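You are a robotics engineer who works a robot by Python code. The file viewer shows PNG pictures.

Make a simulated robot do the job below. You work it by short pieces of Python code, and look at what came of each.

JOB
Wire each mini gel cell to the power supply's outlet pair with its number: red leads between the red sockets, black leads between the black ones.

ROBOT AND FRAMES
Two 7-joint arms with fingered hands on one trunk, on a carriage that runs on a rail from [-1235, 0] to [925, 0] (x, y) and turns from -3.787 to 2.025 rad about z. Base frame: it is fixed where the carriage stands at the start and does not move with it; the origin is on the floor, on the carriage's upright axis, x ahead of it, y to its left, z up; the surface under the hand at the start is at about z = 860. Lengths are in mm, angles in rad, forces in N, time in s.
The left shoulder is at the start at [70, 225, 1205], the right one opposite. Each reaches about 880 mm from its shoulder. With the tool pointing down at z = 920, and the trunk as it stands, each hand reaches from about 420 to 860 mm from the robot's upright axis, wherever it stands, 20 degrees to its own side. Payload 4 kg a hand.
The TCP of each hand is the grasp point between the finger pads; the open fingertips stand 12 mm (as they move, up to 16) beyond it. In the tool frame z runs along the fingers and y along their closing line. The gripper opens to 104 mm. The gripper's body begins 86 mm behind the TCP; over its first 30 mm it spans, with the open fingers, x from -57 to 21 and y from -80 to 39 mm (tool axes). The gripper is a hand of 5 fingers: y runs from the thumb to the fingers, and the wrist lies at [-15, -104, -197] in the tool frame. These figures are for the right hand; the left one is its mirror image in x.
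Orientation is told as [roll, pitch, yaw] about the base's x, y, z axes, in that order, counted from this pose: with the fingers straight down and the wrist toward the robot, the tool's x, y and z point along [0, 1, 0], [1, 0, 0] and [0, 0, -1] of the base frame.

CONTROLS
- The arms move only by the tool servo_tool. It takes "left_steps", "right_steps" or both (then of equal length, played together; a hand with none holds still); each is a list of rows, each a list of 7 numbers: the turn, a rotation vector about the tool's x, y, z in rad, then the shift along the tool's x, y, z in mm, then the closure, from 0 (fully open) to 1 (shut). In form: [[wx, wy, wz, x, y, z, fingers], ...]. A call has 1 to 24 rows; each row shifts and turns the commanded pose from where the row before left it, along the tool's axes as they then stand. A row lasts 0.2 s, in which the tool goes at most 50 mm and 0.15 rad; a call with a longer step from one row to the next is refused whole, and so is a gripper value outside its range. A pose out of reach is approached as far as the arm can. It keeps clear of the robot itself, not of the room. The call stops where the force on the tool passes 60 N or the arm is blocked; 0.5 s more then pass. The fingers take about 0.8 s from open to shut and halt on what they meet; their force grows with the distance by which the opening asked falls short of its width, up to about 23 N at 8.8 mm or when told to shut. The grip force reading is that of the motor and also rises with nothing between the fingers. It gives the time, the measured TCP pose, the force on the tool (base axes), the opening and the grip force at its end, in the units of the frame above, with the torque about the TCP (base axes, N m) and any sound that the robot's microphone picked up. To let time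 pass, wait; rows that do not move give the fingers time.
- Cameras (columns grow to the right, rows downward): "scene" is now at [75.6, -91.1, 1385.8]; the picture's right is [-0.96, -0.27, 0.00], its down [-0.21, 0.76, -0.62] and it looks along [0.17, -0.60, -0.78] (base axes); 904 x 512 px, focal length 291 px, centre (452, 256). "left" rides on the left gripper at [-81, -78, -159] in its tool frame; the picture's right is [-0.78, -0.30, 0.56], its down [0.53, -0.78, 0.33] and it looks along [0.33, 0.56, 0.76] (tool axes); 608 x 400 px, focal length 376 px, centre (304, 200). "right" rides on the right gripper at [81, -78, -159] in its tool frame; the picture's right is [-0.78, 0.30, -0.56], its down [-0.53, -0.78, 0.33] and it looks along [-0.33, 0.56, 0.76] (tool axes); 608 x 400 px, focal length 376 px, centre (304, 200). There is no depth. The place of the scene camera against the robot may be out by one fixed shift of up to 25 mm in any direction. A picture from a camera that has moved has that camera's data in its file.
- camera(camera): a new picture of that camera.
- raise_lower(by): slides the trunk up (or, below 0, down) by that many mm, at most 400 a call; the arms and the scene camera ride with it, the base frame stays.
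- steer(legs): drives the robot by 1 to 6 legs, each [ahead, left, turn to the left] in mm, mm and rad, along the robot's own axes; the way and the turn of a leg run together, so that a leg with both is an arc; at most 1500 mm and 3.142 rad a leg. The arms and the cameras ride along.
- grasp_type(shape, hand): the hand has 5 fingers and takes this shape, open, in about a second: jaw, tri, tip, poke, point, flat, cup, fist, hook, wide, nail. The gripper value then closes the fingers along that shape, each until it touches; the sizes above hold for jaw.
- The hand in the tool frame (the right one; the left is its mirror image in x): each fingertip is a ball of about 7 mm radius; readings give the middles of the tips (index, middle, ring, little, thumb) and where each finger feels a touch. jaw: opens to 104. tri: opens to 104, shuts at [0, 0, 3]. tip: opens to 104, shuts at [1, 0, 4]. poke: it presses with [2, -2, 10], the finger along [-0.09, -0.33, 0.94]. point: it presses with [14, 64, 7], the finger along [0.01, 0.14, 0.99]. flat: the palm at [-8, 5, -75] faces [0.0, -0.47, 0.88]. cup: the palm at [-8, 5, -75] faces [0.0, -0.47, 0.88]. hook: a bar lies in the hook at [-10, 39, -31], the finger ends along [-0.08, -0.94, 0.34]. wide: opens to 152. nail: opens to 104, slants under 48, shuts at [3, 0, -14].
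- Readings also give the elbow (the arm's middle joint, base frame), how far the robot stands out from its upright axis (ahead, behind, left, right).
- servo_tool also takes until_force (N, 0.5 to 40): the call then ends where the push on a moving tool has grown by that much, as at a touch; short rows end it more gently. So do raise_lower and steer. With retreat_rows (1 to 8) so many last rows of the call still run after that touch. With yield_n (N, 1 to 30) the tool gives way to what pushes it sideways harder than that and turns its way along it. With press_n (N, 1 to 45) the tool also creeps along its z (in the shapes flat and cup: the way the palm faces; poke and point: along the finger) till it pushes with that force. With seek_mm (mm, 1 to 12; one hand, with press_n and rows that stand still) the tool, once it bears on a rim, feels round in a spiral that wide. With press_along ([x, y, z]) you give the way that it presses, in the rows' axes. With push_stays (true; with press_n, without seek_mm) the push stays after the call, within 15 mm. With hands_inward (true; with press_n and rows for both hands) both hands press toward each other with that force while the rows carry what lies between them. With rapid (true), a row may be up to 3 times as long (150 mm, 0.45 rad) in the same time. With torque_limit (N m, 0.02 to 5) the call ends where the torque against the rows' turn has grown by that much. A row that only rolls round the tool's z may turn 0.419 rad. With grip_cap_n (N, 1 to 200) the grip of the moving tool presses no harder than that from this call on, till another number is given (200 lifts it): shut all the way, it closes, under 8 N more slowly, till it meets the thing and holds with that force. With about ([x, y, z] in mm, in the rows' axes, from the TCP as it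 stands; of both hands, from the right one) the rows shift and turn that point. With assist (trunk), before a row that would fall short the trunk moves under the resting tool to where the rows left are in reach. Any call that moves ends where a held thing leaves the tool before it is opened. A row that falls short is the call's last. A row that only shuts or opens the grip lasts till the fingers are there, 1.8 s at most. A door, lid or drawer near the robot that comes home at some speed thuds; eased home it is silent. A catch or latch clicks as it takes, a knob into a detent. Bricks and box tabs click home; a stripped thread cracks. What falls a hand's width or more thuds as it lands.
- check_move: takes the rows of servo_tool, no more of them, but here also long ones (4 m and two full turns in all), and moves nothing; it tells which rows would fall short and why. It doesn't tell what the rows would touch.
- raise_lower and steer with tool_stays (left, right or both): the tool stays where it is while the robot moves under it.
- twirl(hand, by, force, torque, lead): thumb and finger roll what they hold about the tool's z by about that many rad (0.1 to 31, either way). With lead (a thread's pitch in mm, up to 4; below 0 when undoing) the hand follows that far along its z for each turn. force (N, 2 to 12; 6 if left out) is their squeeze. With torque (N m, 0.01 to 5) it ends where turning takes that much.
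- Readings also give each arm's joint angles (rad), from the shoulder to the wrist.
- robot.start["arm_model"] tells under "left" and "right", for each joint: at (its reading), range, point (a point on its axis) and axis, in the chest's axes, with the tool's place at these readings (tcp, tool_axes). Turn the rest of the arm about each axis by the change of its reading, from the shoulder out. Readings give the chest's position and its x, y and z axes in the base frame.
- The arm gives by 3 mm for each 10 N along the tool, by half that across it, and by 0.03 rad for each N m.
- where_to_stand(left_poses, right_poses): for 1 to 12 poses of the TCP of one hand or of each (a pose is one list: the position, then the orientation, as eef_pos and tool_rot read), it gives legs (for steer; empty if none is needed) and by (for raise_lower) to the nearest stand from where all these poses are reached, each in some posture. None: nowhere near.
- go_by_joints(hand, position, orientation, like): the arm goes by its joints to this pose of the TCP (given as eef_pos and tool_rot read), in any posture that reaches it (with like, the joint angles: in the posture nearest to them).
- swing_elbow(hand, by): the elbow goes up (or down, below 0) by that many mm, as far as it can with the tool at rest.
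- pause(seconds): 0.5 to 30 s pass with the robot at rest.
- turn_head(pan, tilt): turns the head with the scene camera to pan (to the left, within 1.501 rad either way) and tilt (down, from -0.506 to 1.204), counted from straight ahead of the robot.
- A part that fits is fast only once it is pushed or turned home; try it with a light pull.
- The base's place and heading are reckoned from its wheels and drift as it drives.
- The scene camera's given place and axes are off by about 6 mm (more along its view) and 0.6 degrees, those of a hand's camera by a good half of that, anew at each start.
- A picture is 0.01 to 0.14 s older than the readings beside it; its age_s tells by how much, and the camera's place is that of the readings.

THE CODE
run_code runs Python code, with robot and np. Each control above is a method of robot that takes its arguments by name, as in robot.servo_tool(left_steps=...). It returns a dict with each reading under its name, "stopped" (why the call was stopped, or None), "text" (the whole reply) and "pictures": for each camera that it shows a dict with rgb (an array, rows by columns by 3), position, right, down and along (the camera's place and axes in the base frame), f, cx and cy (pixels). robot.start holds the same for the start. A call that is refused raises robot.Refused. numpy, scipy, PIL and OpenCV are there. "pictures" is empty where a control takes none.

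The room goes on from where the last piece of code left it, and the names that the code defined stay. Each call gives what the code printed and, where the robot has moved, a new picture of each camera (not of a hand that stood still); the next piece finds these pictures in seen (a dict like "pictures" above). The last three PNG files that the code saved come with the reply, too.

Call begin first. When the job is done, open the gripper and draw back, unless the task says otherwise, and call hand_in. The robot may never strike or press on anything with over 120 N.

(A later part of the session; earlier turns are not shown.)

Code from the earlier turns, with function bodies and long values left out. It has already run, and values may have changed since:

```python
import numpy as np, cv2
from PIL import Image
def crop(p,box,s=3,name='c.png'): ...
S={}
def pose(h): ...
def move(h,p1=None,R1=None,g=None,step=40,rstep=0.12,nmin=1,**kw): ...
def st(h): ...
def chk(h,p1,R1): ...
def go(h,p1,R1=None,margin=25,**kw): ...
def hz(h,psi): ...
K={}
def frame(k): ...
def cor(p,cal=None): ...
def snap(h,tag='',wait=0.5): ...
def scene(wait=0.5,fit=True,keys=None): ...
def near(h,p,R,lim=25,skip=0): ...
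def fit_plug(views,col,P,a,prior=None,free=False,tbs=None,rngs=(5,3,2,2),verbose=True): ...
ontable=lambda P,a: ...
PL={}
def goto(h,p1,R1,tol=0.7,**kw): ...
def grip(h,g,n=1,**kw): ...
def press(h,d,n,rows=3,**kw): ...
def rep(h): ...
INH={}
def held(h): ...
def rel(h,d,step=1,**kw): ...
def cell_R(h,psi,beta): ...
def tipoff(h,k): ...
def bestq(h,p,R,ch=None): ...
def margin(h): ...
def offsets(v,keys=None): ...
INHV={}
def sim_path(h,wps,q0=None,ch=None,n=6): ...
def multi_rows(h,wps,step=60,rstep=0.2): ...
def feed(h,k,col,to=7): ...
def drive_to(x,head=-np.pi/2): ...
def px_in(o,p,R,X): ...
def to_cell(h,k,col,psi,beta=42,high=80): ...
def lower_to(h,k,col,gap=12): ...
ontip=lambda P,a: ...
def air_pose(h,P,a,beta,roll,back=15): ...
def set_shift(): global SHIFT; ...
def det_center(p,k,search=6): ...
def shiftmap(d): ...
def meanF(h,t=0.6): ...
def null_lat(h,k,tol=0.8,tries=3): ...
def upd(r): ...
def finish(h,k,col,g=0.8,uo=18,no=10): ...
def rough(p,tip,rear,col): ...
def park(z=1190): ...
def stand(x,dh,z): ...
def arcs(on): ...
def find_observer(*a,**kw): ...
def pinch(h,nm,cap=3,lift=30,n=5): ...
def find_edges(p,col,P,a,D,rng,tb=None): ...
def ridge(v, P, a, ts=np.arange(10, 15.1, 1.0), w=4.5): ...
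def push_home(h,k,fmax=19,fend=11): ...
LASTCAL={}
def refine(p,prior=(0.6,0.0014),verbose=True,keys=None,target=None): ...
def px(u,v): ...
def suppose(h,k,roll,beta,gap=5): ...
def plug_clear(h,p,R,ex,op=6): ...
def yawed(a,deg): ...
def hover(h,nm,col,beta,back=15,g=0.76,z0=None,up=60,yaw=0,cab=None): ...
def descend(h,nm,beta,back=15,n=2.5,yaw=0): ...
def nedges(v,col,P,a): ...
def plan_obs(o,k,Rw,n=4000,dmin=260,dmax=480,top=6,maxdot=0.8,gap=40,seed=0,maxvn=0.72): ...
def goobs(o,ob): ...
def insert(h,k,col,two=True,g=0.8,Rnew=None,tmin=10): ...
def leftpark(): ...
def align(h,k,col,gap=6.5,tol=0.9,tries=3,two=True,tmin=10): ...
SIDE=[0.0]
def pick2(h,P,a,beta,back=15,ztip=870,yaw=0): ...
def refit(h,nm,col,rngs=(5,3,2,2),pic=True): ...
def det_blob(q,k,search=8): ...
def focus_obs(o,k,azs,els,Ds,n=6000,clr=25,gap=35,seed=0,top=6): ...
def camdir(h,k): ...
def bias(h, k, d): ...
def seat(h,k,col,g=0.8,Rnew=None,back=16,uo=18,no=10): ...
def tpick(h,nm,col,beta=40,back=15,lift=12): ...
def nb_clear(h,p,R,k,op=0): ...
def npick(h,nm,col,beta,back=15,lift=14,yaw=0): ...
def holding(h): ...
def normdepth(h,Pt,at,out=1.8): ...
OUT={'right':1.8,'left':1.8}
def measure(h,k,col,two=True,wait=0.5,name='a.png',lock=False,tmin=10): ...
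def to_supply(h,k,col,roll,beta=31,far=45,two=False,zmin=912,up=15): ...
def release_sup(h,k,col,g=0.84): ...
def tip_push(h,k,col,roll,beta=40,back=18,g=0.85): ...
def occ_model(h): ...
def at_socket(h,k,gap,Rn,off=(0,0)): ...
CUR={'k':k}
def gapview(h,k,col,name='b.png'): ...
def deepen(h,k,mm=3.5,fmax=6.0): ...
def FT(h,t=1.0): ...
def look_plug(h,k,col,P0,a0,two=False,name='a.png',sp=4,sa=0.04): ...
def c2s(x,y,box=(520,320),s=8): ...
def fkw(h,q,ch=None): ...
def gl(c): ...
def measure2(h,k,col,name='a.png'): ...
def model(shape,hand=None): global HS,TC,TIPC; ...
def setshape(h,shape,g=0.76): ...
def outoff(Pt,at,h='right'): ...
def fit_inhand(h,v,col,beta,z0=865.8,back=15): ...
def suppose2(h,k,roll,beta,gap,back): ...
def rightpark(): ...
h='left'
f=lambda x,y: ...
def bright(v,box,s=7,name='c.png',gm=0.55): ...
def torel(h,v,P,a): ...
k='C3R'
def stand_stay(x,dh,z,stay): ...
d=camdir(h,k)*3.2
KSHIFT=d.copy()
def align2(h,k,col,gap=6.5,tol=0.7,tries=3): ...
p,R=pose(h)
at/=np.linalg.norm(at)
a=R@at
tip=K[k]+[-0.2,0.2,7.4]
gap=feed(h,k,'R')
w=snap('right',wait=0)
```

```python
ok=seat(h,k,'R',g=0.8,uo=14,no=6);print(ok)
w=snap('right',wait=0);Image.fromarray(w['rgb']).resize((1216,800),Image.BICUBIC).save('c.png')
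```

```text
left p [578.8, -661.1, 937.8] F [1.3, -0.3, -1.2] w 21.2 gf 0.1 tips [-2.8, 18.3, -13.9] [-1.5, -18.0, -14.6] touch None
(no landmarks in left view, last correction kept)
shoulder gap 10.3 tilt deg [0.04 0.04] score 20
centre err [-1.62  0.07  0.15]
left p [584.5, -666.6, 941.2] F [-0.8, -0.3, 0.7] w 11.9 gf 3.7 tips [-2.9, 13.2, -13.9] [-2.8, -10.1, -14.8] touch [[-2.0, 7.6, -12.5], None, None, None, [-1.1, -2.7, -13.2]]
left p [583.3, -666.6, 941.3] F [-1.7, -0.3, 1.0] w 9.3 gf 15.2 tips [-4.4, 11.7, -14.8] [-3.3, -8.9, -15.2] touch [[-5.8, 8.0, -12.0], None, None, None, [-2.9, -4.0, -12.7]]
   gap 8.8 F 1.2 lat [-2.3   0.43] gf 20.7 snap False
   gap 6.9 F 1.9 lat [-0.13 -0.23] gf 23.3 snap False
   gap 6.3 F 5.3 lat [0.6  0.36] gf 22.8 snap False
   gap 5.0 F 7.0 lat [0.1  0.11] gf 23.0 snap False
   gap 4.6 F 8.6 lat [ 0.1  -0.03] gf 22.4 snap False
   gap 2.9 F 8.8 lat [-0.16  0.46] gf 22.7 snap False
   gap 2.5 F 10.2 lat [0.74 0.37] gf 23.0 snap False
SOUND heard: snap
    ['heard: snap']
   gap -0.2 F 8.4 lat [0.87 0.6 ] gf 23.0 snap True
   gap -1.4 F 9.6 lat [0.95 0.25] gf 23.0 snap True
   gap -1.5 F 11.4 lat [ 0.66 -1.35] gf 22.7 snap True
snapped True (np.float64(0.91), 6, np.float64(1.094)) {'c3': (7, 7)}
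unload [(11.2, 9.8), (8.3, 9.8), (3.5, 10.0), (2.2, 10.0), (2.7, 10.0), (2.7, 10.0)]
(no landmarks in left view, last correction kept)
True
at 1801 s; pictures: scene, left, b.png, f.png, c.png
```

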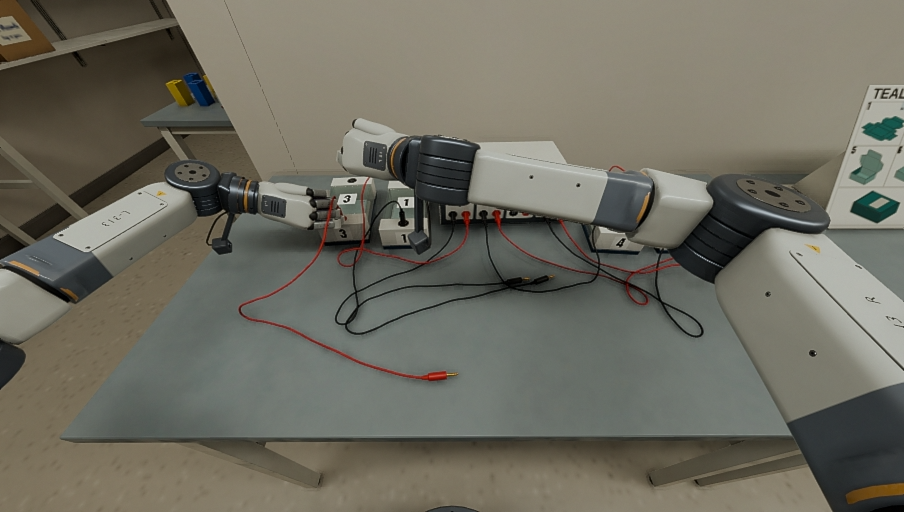

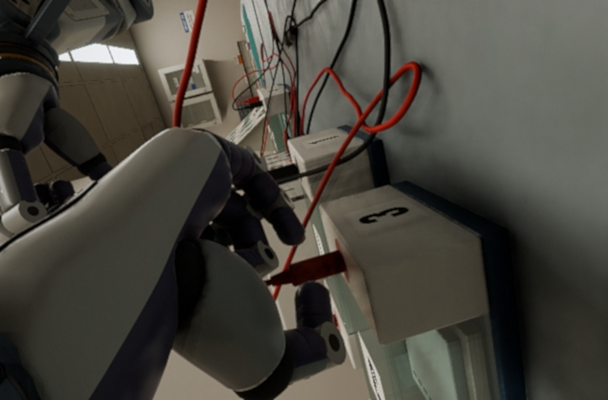

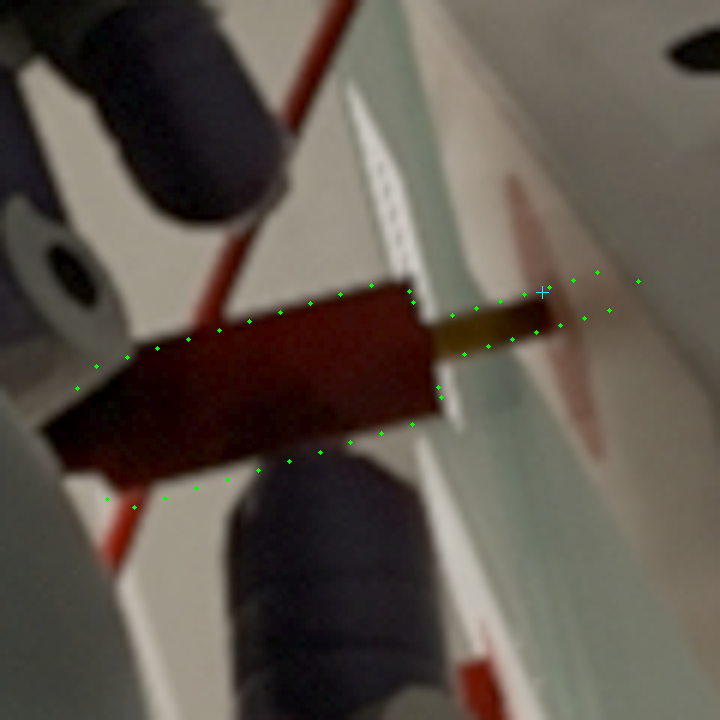

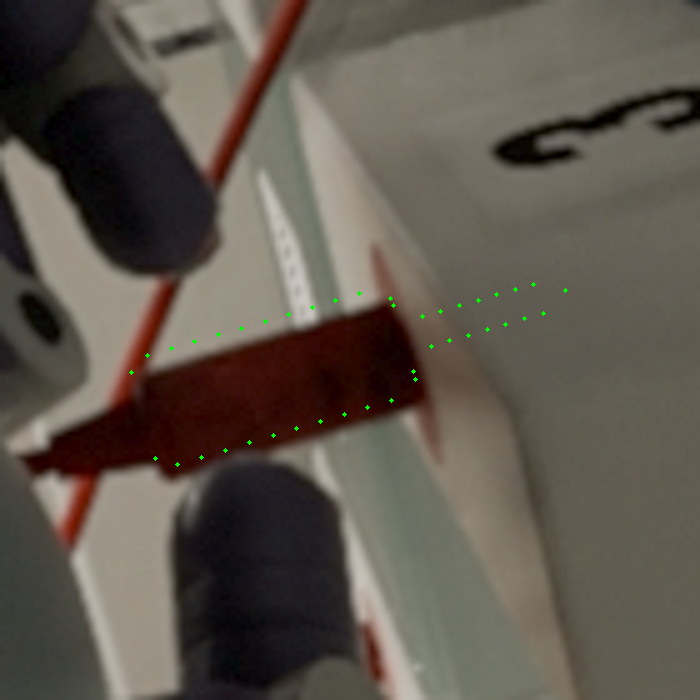

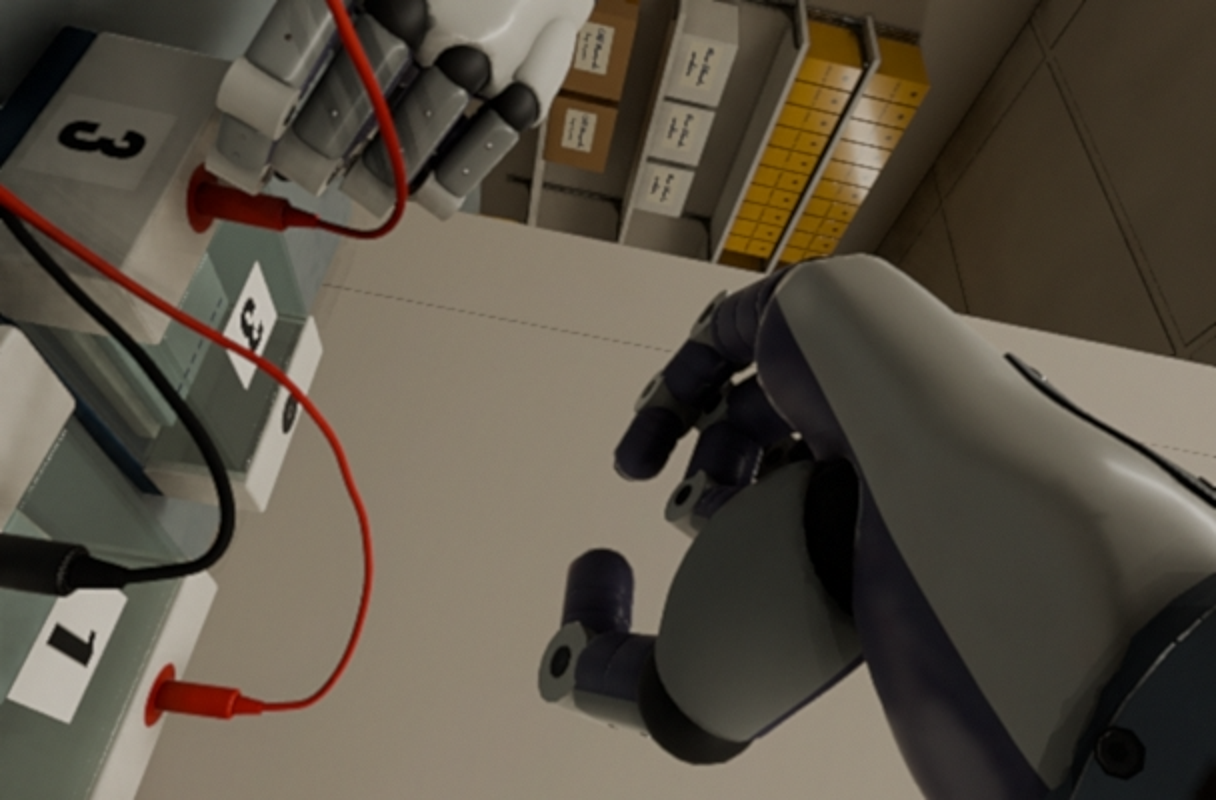

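```python
rel(h,hz(h,125)*16+[0,0,5],step=5);rep(h)
rel(h,[45,8,10],step=8);rep(h)
w=snap('right');Image.fromarray(w['rgb']).save('b.png')
rel(h,[25,0,30],step=10);rep(h)
rel('right',[-80,60,50],step=25)
```

```text
left p [598.9, -641.0, 940.3] F [-0.4, -0.7, 0.7] w 21.2 gf 0.1 tips [-2.8, 17.5, -14.2] [-2.3, -18.0, -15.1] touch None
left p [645.8, -634.2, 951.1] F [0.4, 0.7, 0.7] w 21.2 gf 0.1 tips [-2.8, 17.5, -14.2] [-2.3, -18.0, -15.1] touch None
left p [670.2, -632.5, 982.2] F [1.3, -1.5, -0.1] w 21.2 gf 0.0 tips [-2.8, 17.5, -14.2] [-2.3, -18.0, -15.1] touch None
at 1807 s; pictures: scene, right, left, b.png
```

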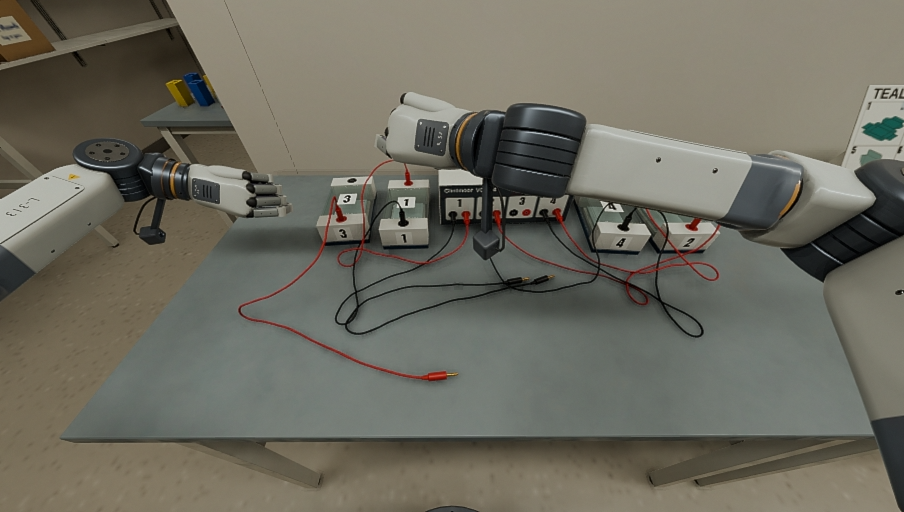

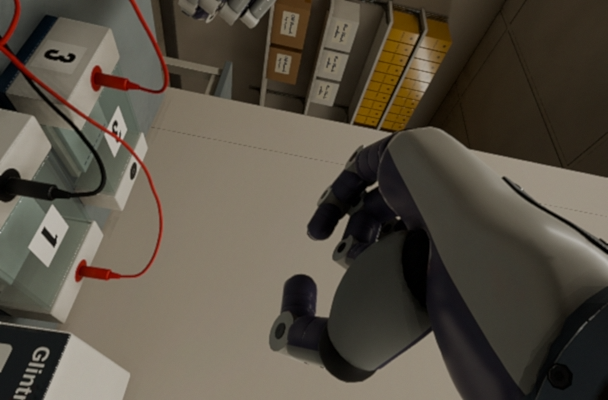

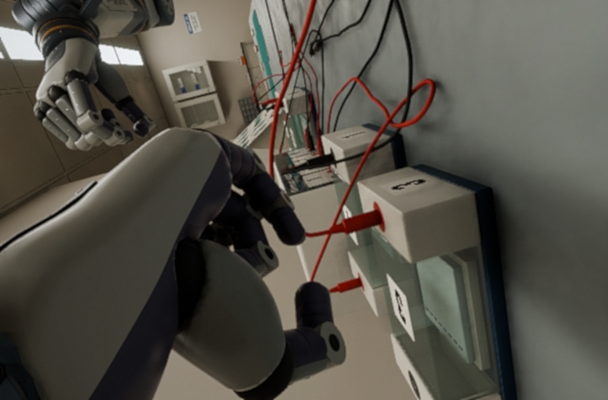

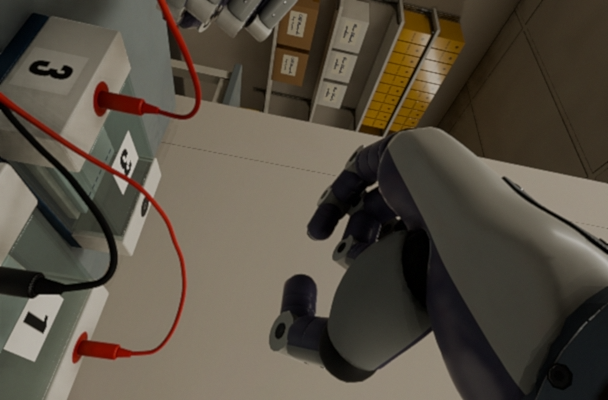

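```python
K['C3R']=K['C3R']-KSHIFT;K['C3B']=K['C3B']-KSHIFT;LASTCAL.clear();OUT['left']=2.5
r=rightpark()
def jroute(h,pe,Re,mids,ts=None,step=10,rstep=0.05,do=True,hold=False,minc=15,qb=None):
    qa=np.array(S[h+'_joint angles'])
    if qb is None:qb=bestq(h,pe,Re)[1]
    route=[pose(h)[0]]+[np.array(m,float) for m in mids]+[pe]
    ts=np.linspace(0,1,len(route)) if ts is None else ts
    wps=[(route[i],fkw(h,qa+(qb-qa)*t)[1]) for i,t in enumerate(ts)];wps[0]=pose(h);wps[-1]=(pe,Re)
    arcs(True)
    try:
        w,cl,q=sim_path(h,wps,n=4);print('qa',qa,'qb',qb,'worst',round(w,2),'clear',cl,[near(h,*x,lim=minc+10) for x in wps[1:]])
    finally:arcs(False)
    t=robot.check_move(**{h+'_steps':multi_rows(h,wps,80,0.25)})['text'];print(t[:100].split('\n')[0])
    if not do:return wps
    if not t.startswith('every') or cl<minc:print('NOT MOVED');return None
    for p_,R_ in wps[1:]:
        r=move(h,p_,R_,step=step,rstep=rstep)
        if r['stopped'] or (hold and not holding(h)):print('INTERRUPTED');return None
    return wps
sc=scene()
for n in ('b_near','b_far'):PL[n]=fit_plug([sc],'B',*PL[n],ontable,rngs=(3,2,1.5))
SIDE[0]=0
pa,Ra=pick2(h,*PL['b_near'],31,15,870)
w=jroute(h,pa+[0,0,90],Ra,[(640,-570,1060),(480,-520,1060),(320,-510,1020)],step=30,rstep=0.12);st(h)
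```

```text
path score 0.28 via []
right [22.5, -467.2, 1131.9] [-0.003, 0.301, -1.578] F [0.3, 0.5, 0.0] w 21.9 gf 0.0 q [1.775, 1.119, -1.127, 1.829, 1.588, -1.895, 0.698] elb [-169.9, -230.0, 1173.4]
scene fit 16 0.08 [ 0.5  -0.27 -0.98]
plug [ 162.37 -533.98  865.8 ] [-0.93 -0.38 -0.  ] edges 41 / 43 med 0.07 px 
plug [ 214.49 -529.94  865.8 ] [-0.98 -0.22 -0.  ] edges 42 / 43 med 0.1 px 
qa [ 1.21  1.07 -1.13  1.22 -0.62  1.28  0.54] qb [ 1.7  -0.01 -1.76  1.69 -2.3   1.36 -0.71] worst 0.35 clear 29 [{}, {}, {}, {}]
every row is in reach
left [172.1, -530.9, 945.5] [-0.538, 0.0, -1.185] F [-0.4, -0.2, 0.6] w 21.2 gf 0.0 q [1.693, -0.009, -1.745, 1.695, -2.3, 1.372, -0.716] elb [554.6, -406.9, 1167.2]
at 1819 s; pictures: scene, right, left
```

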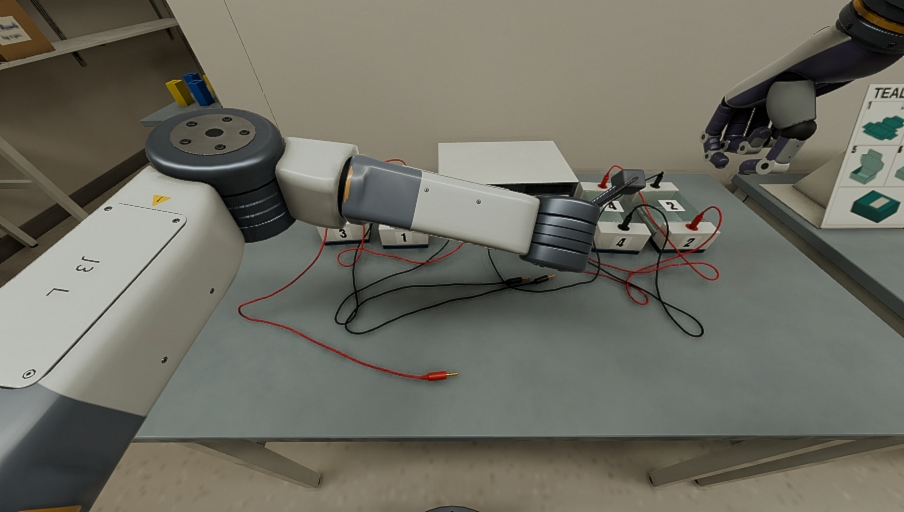

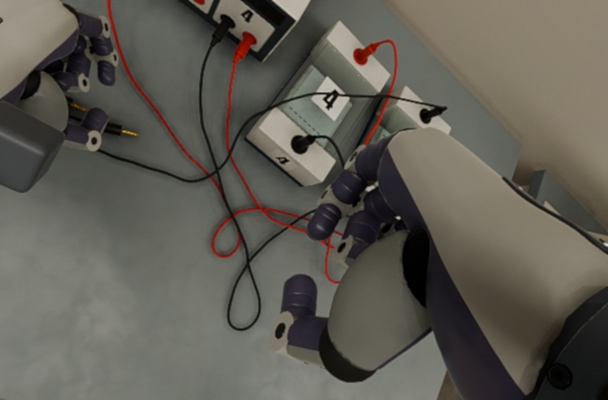

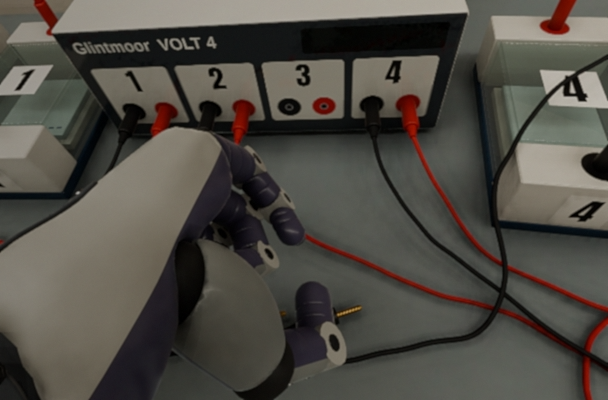

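```python
v1=snap(h);print(offsets(cor(v1)))
v=hover(h,'b_near','B',29,back=15,g=0.82,up=45);st(h)
pa,Ra=pick2(h,*PL['b_near'],29,15,867.5);print(plug_clear(h,pa,Ra,'b_near',op=3))
```

```text
{'S3B': [-0.3, 0.9], 'S3R': [-0.2, 0.8]}
clear {'table': (4, 7)} {'b_far': (np.float64(0.5), 21)}
path score 0.36 via []
view 355 ['S3B', 'S3R'] d [-0.43  0.93  0.46 -1.53 -0.59 -0.24] 0.04
plug [ 161.49 -533.7   865.8 ] [-0.93 -0.37  0.  ] edges 32 / 43 med 0.18 px 
margin (np.float64(0.37), 2, np.float64(1.379))
left [172.6, -530.7, 879.1] [-0.512, 0.0, -1.183] F [0.1, 0.0, 0.3] w 18.9 gf 0.0 q [1.504, -0.028, -1.778, 1.639, -2.468, 1.379, -0.726] elb [548.5, -410.0, 1110.4]
{'b_far': (np.float64(-0.1), 21)}
at 1825 s; pictures: scene, left, h.png
```

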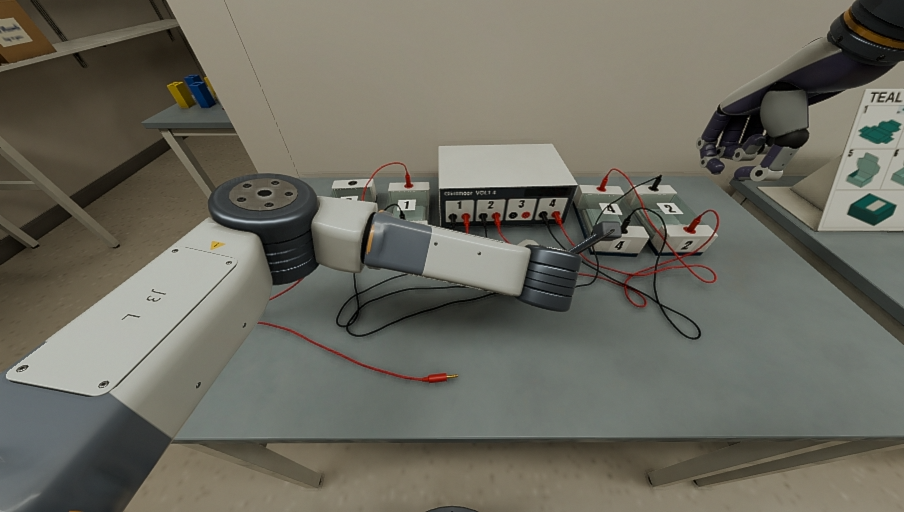

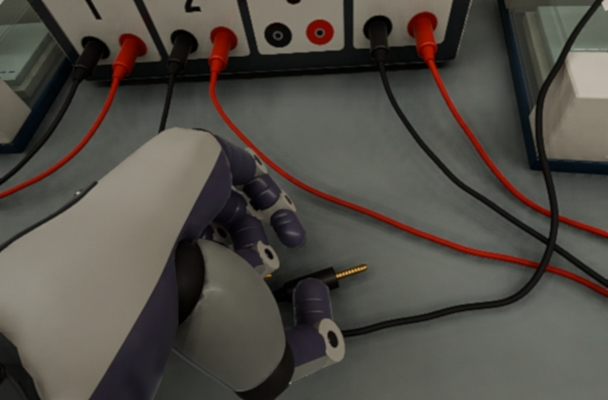

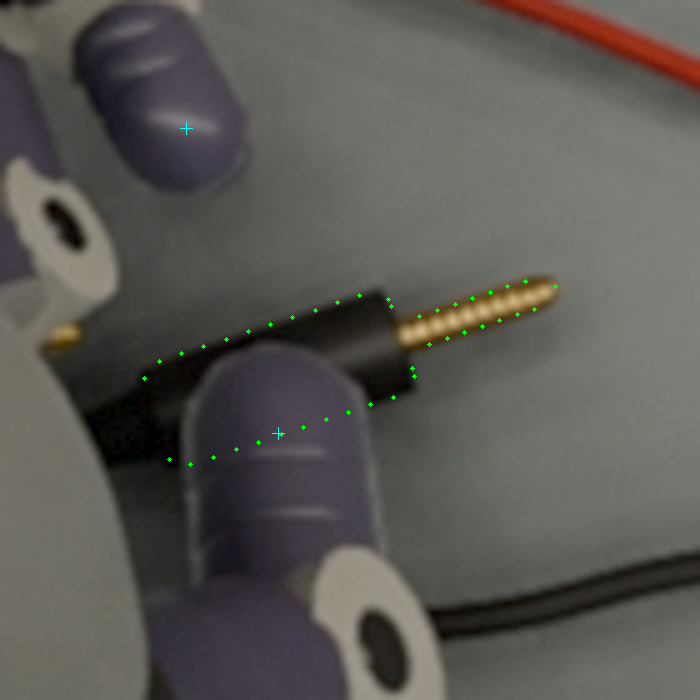

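```python
best=None
for yw in (-10,-6,0,6,10):
    pa,Ra=pick2(h,*PL['b_near'],30,15,867.5,yw);c=plug_clear(h,pa,Ra,'b_near',op=3);print(yw,c)
```

```text
-10 {'b_far': (np.float64(-1.5), 16)}
-6 {'b_far': (np.float64(-0.9), 16)}
0 {'b_far': (np.float64(-1.1), 21)}
6 {'b_far': (np.float64(0.5), 21)}
10 {'b_far': (np.float64(0.7), 17)}
at 1825 s; pictures: none, as the robot has not moved
```

```python
pa,Ra=pick2(h,*PL['b_near'],14,15,870);print(chk(h,pa,Ra)[:60])
goto(h,pa+[0,0,20],Ra,margin=2,step=6,rstep=0.08)
v=refit(h,'b_near','B');PL['b_near']=torel(h,v,*PL['b_near'])
ok=npick(h,'b_near','B',14,back=15);print(ok,margin(h))
```

```text
every row is in reach
left fingertips at the last pose, as n
view 356 ['S3B'] d [ 0.18  0.36  0.18 -0.63  0.28  0.07] 0.01
plug [ 162.01 -534.64  865.8 ] [-0.92 -0.38  0.  ] edges 35 / 43 med 0.18 px 
view-vs-reading [-0.1 -1.   0. ]
left p [174.1, -530.1, 852.3] F [-0.3, -0.3, 4.3] w 18.9 gf 0.1 tips [-3.4, 16.1, -13.4] [-3.2, -17.0, -14.9] touch [None, None, None, None, [2.5, -19.7, -7.9]]
want [ 174.99 -528.6   855.66]
tips z [866.2, 867.4]
left p [174.2, -528.9, 853.4] F [0.2, 1.3, 2.9] w 7.6 gf 4.7 tips [-4.5, 8.0, -13.3] [-2.4, -13.3, -15.7] touch [[-2.8, 5.5, -13.0], None, None, None, [-3.0, -6.5, -14.2]]
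(no landmarks in left view, last correction kept)
edges 30
in hand [-15.86  -1.67 -10.24] [-0.97 -0.06  0.24] out 0.7 back 13.0
left p [173.6, -529.2, 866.5] F [0.2, 0.0, -0.1] w 4.8 gf 8.7 tips [-5.4, 8.7, -12.9] [-2.4, -12.9, -16.4] touch [[-4.6, 3.6, -12.9], None, None, None, [-2.8, -7.7, -12.6]]
True (np.float64(0.26), 2, np.float64(1.6))
at 1837 s; pictures: scene, left, h.png, p.png
```

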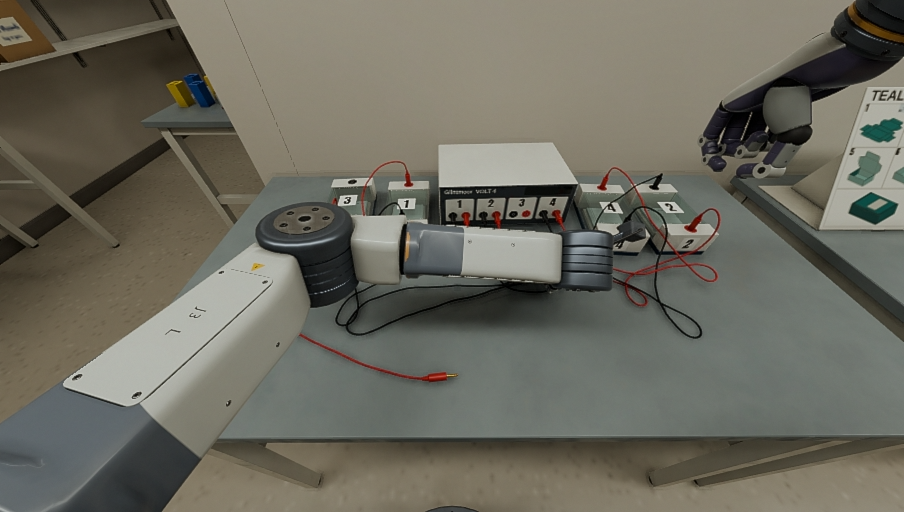

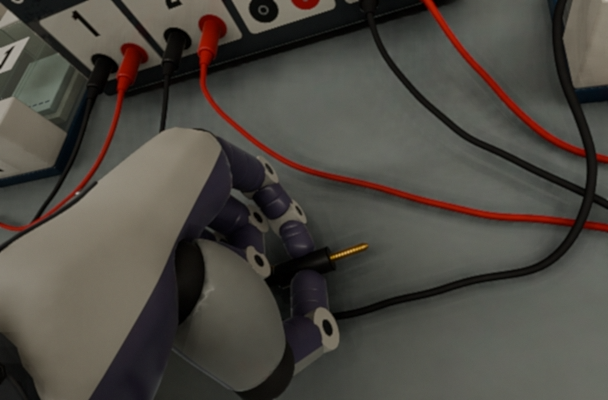

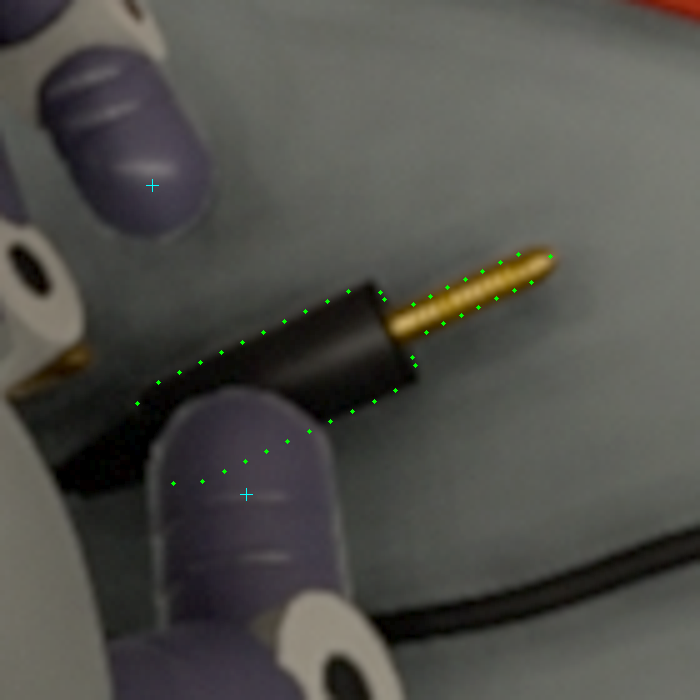

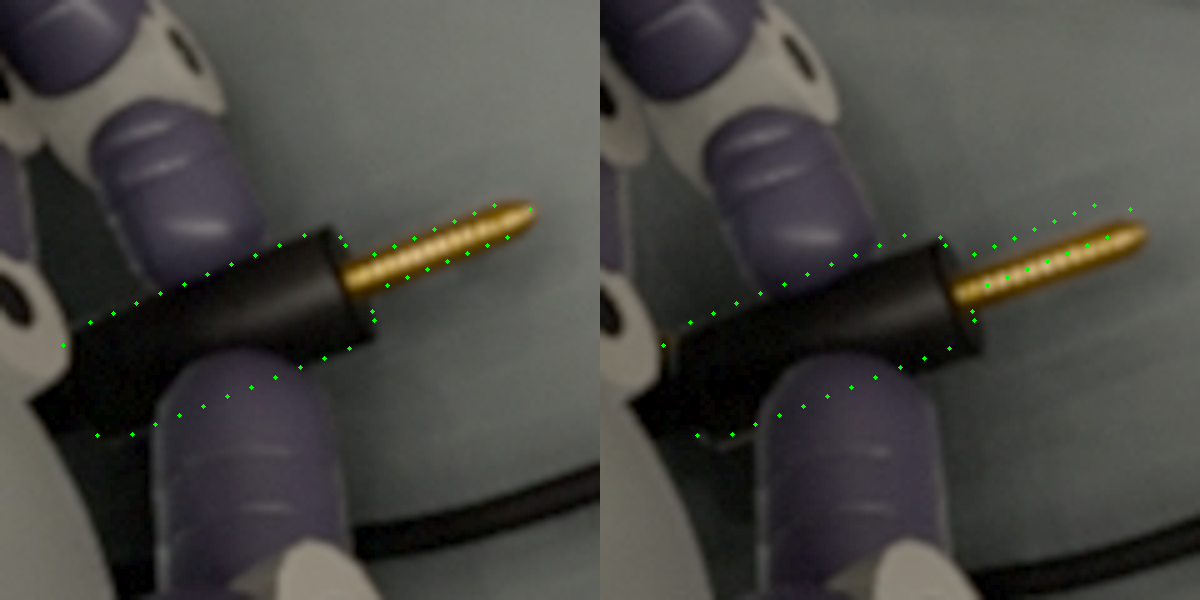

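```python
INH[h]=INHV[h]
rel(h,[0,0,14],step=7)
a=np.array([-0.87,-0.49,0]);pa,Ra=pick2(h,np.array([245,-450,865.8]),a,14,15,870)
print(bestq(h,*pick2(h,np.array([245,-450,865.8]),a,31,15,870))[:2])
r=go(h,pa+[0,0,22],Ra,margin=3,step=9,rstep=0.05);rep(h);print(margin(h))
if r is not None and holding(h):
    rel(h,[0,0,-20],step=4); press(h,[0,0,-1],1.5,rows=5); rep(h)
    Pp,ap=held(h);grip(h,0.78);rel(h,[0,0,22],step=6)
    PL['b_near']=(np.r_[Pp[:2],865.8],np.r_[ap[:2],0]/np.linalg.norm(ap[:2]))
    v=refit(h,'b_near','B')
    pa,Ra=pick2(h,*PL['b_near'],31,15,870);goto(h,pa+[0,0,22],Ra,margin=2,step=6,rstep=0.08)
    v=refit(h,'b_near','B');print(margin(h))
```

```text
(np.float64(0.38147009605826776), array([ 1.6 ,  0.06, -1.97,  2.05, -2.48,  1.57, -0.27]))
left p [256.0, -442.9, 875.4] F [-0.7, -2.1, -0.4] w 4.8 gf 8.8 tips [-5.4, 8.7, -12.9] [-2.4, -12.9, -16.4] touch [[-3.7, 3.3, -13.3], None, None, None, [-2.4, -8.0, -12.7]]
(np.float64(0.21), 6, np.float64(1.794))
left p [255.2, -443.2, 855.2] F [-0.1, -0.5, 0.1] w 4.8 gf 9.2 tips [-5.4, 8.7, -12.9] [-2.4, -12.9, -16.4] touch [[-3.9, 4.3, -13.2], None, None, None, [-3.0, -8.6, -13.5]]
(no landmarks in left view)
plug [ 243.42 -449.47  865.8 ] [-0.88 -0.47  0.  ] edges 35 / 43 med 0.22 px 
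(no landmarks in left view)
plug [ 244.03 -450.49  865.8 ] [-0.89 -0.46  0.  ] edges 33 / 43 med 0.18 px 
(np.float64(0.31), 5, np.float64(1.679))
at 1850 s; pictures: scene, left, h.png
```

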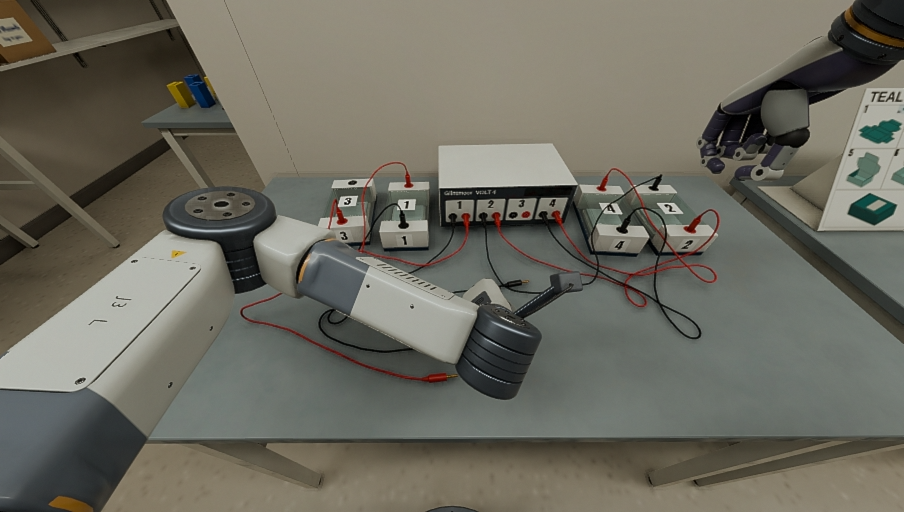

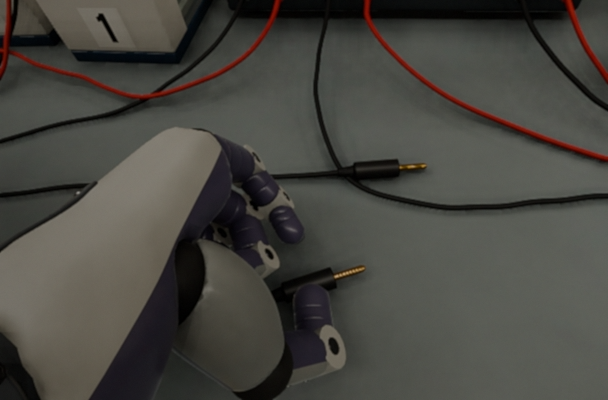

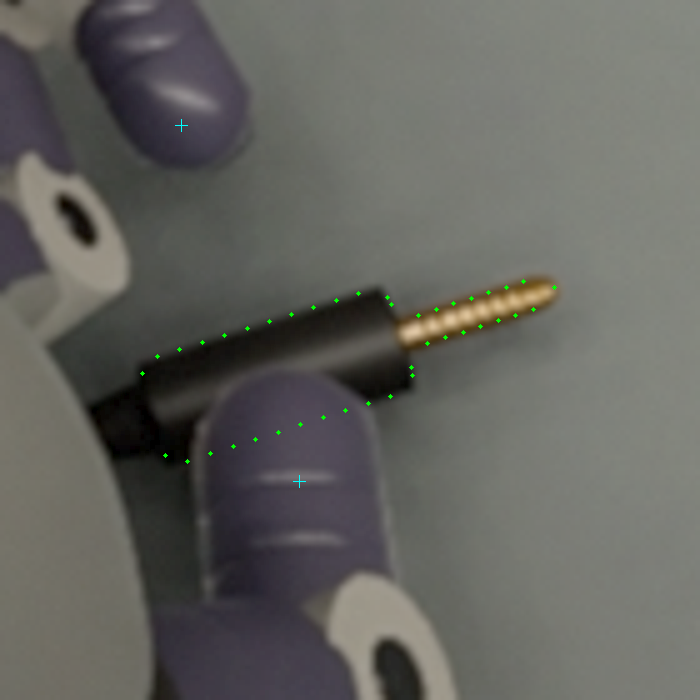

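```python
PL['b_near']=torel(h,v,*PL['b_near'])
ok=npick(h,'b_near','B',31,back=15.5);print(ok)
if ok:
    INHV[h]=normdepth(h,*INHV[h],2.3);INH[h]=INHV[h]
    rel(h,[0,0,25],step=8);rep(h)
    k='C3B';CUR.clear();CUR['k']=k
    arcs(True)
    for ps in (95,100,105,110):
        x=at_socket(h,k,-18,cell_R(h,ps,31));print(ps,near(h,*x,lim=30,skip=2),round(bestq(h,*x)[0],2))
    arcs(False)
    pe,Re=at_socket(h,k,100,cell_R(h,103,31))
    wps=jroute(h,pe,Re,[(320,-450,950),(400,-470,1000),(470,-520,1045),(510,-590,1070),(525,-660,1075),(540,-730,1075),(570,-790,1065)],do=False)
```

```text
view-vs-reading [ 1.  -1.4  1.9]
left p [250.9, -444.9, 854.2] F [0.5, 0.1, 5.1] w 22.9 gf 0.0 tips [-3.1, 18.9, -13.6] [-2.2, -18.9, -15.1] touch [[2.7, 21.3, -7.9], None, None, None, [2.3, -21.0, -7.8]]
want [ 252.13 -444.63  856.64]
tips z [867.5, 868.3]
left p [251.0, -445.2, 853.7] F [0.5, -0.6, 2.6] w 6.9 gf 5.0 tips [-4.1, 9.2, -14.1] [-3.2, -12.8, -14.5] touch [[-2.8, 4.9, -13.0], None, None, None, [-2.0, -8.7, -12.8]]
(no landmarks in left view)
edges 27
in hand [-13.82  -1.62  -5.04] [-0.85 -0.05  0.52] out 2.0 back 13.5
left p [252.1, -445.9, 866.7] F [0.1, 0.6, 1.0] w 5.4 gf 3.9 tips [-4.3, 7.6, -12.9] [-2.6, -13.6, -14.3] touch [[-3.4, 4.3, -12.9], None, None, None, [-1.7, -8.1, -13.1]]
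True
left p [251.2, -444.6, 890.5] F [0.6, 0.2, 1.3] w 5.4 gf 4.7 tips [-4.3, 7.6, -12.9] [-2.6, -13.6, -14.3] touch [[-2.2, 3.9, -13.0], None, None, None, [-1.7, -8.6, -13.5]]
95 {'c3': (7, 7), 'arcC3R': (2, 26)} 0.75
100 {'c3': (7, 7), 'arcC3R': (8, 25)} 0.62
105 {'c3': (7, 7), 'arcC3R': (11, 25)} 0.41
110 {'c3': (7, 7), 'arcC3R': (15, 25)} -1
qa [ 1.48  0.14 -1.77  2.09 -2.53  1.68 -0.48] qb [ 1.48  0.54 -1.15  0.63 -0.92  1.05  0.83] worst 0.29 clear 51 [{}, {}, {}, {}, {}, {}, {}, {}]
every row is in reach
at 1861 s; pictures: scene, left, p.png
```

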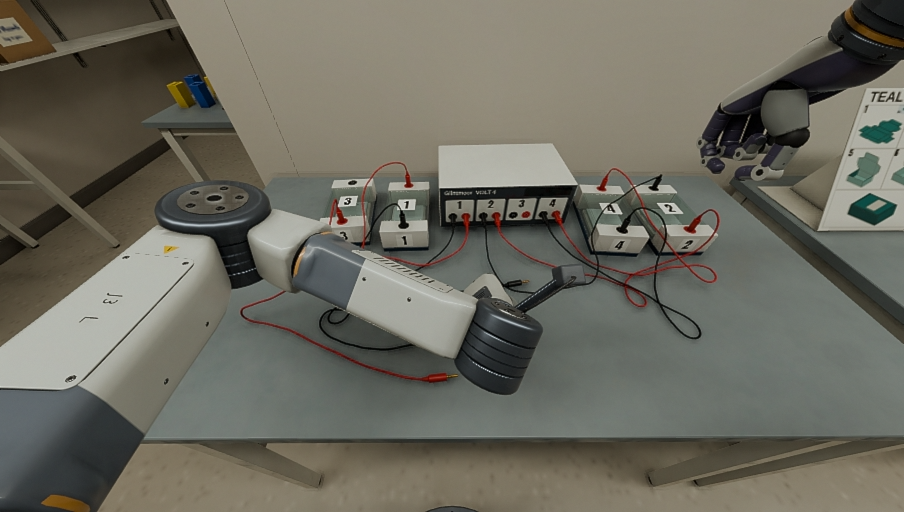

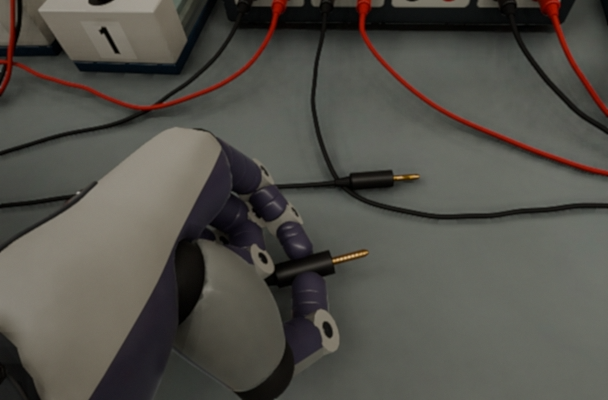

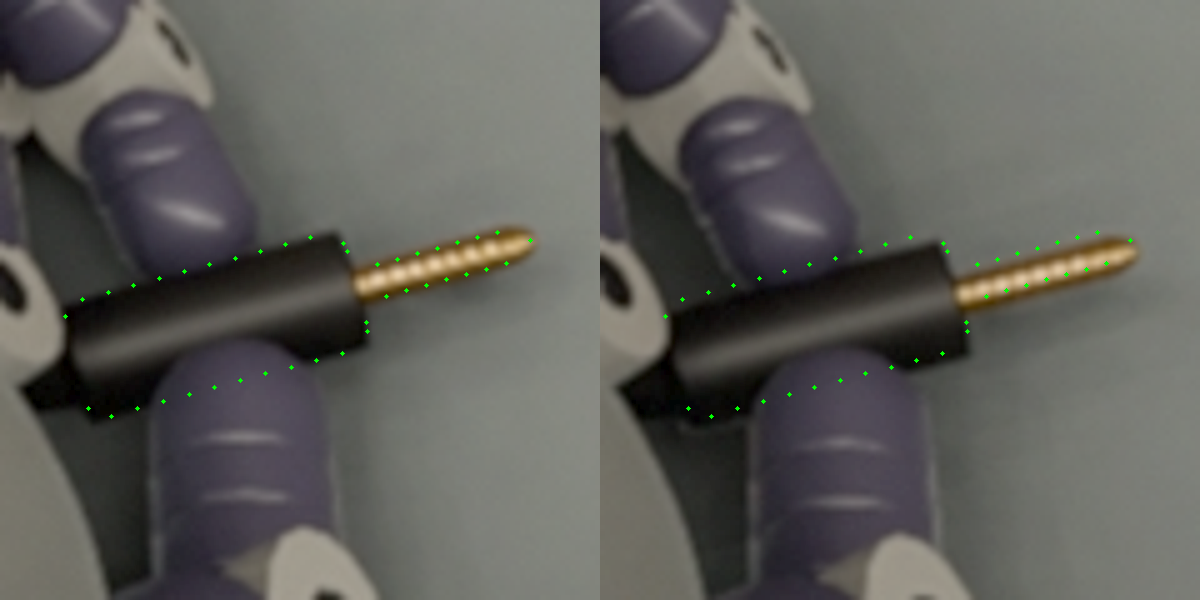

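```python
for p_,R_ in wps[1:6]:
    r=move(h,p_,R_,step=10,rstep=0.05);rep(h)
    if r['stopped'] or not holding(h):break
st(h);sc=scene();crop(sc,(230,120,600,400),s=4)
```

```text
left p [319.0, -451.4, 952.0] F [-0.1, 0.8, -0.5] w 5.4 gf 4.1 tips [-4.3, 7.6, -12.9] [-2.6, -13.0, -14.4] touch [[-3.2, 3.7, -12.3], None, None, None, [-1.9, -8.4, -13.3]]
left p [401.8, -470.0, 999.4] F [-0.3, -0.2, -0.3] w 5.4 gf 3.9 tips [-4.3, 7.6, -12.9] [-2.6, -13.0, -14.4] touch [[-3.4, 4.5, -13.1], None, None, None, [-2.3, -8.2, -13.2]]
left p [470.7, -519.3, 1043.8] F [0.0, -0.5, -0.7] w 5.4 gf 3.8 tips [-4.3, 7.6, -12.9] [-1.0, -12.8, -15.6] touch [[-1.9, 4.2, -11.3], None, None, None, [-1.1, -8.0, -12.9]]
left p [508.5, -589.1, 1070.8] F [0.1, 0.3, -1.1] w 5.4 gf 4.0 tips [-4.3, 7.6, -12.9] [-1.2, -13.4, -14.7] touch [[-3.3, 4.4, -12.9], None, None, None, [-2.5, -8.2, -13.3]]
left p [525.3, -659.2, 1075.4] F [-0.4, 0.3, -0.4] w 5.4 gf 4.0 tips [-4.3, 7.6, -12.9] [-1.2, -13.4, -14.7] touch [[-2.3, 3.8, -12.5], None, None, None, [-2.6, -7.8, -13.2]]
left [525.3, -659.2, 1075.4] [0.503, 0.9, 1.509] F [-0.4, 0.3, -0.4] w 5.4 gf 4.0 q [1.569, 0.679, -1.129, 1.36, -1.447, 1.621, 0.297] elb [775.8, -347.7, 1136.0]
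scene fit 16 0.08 [ 0.44  0.05 -0.86]
at 1874 s; pictures: scene, left, c.png
```

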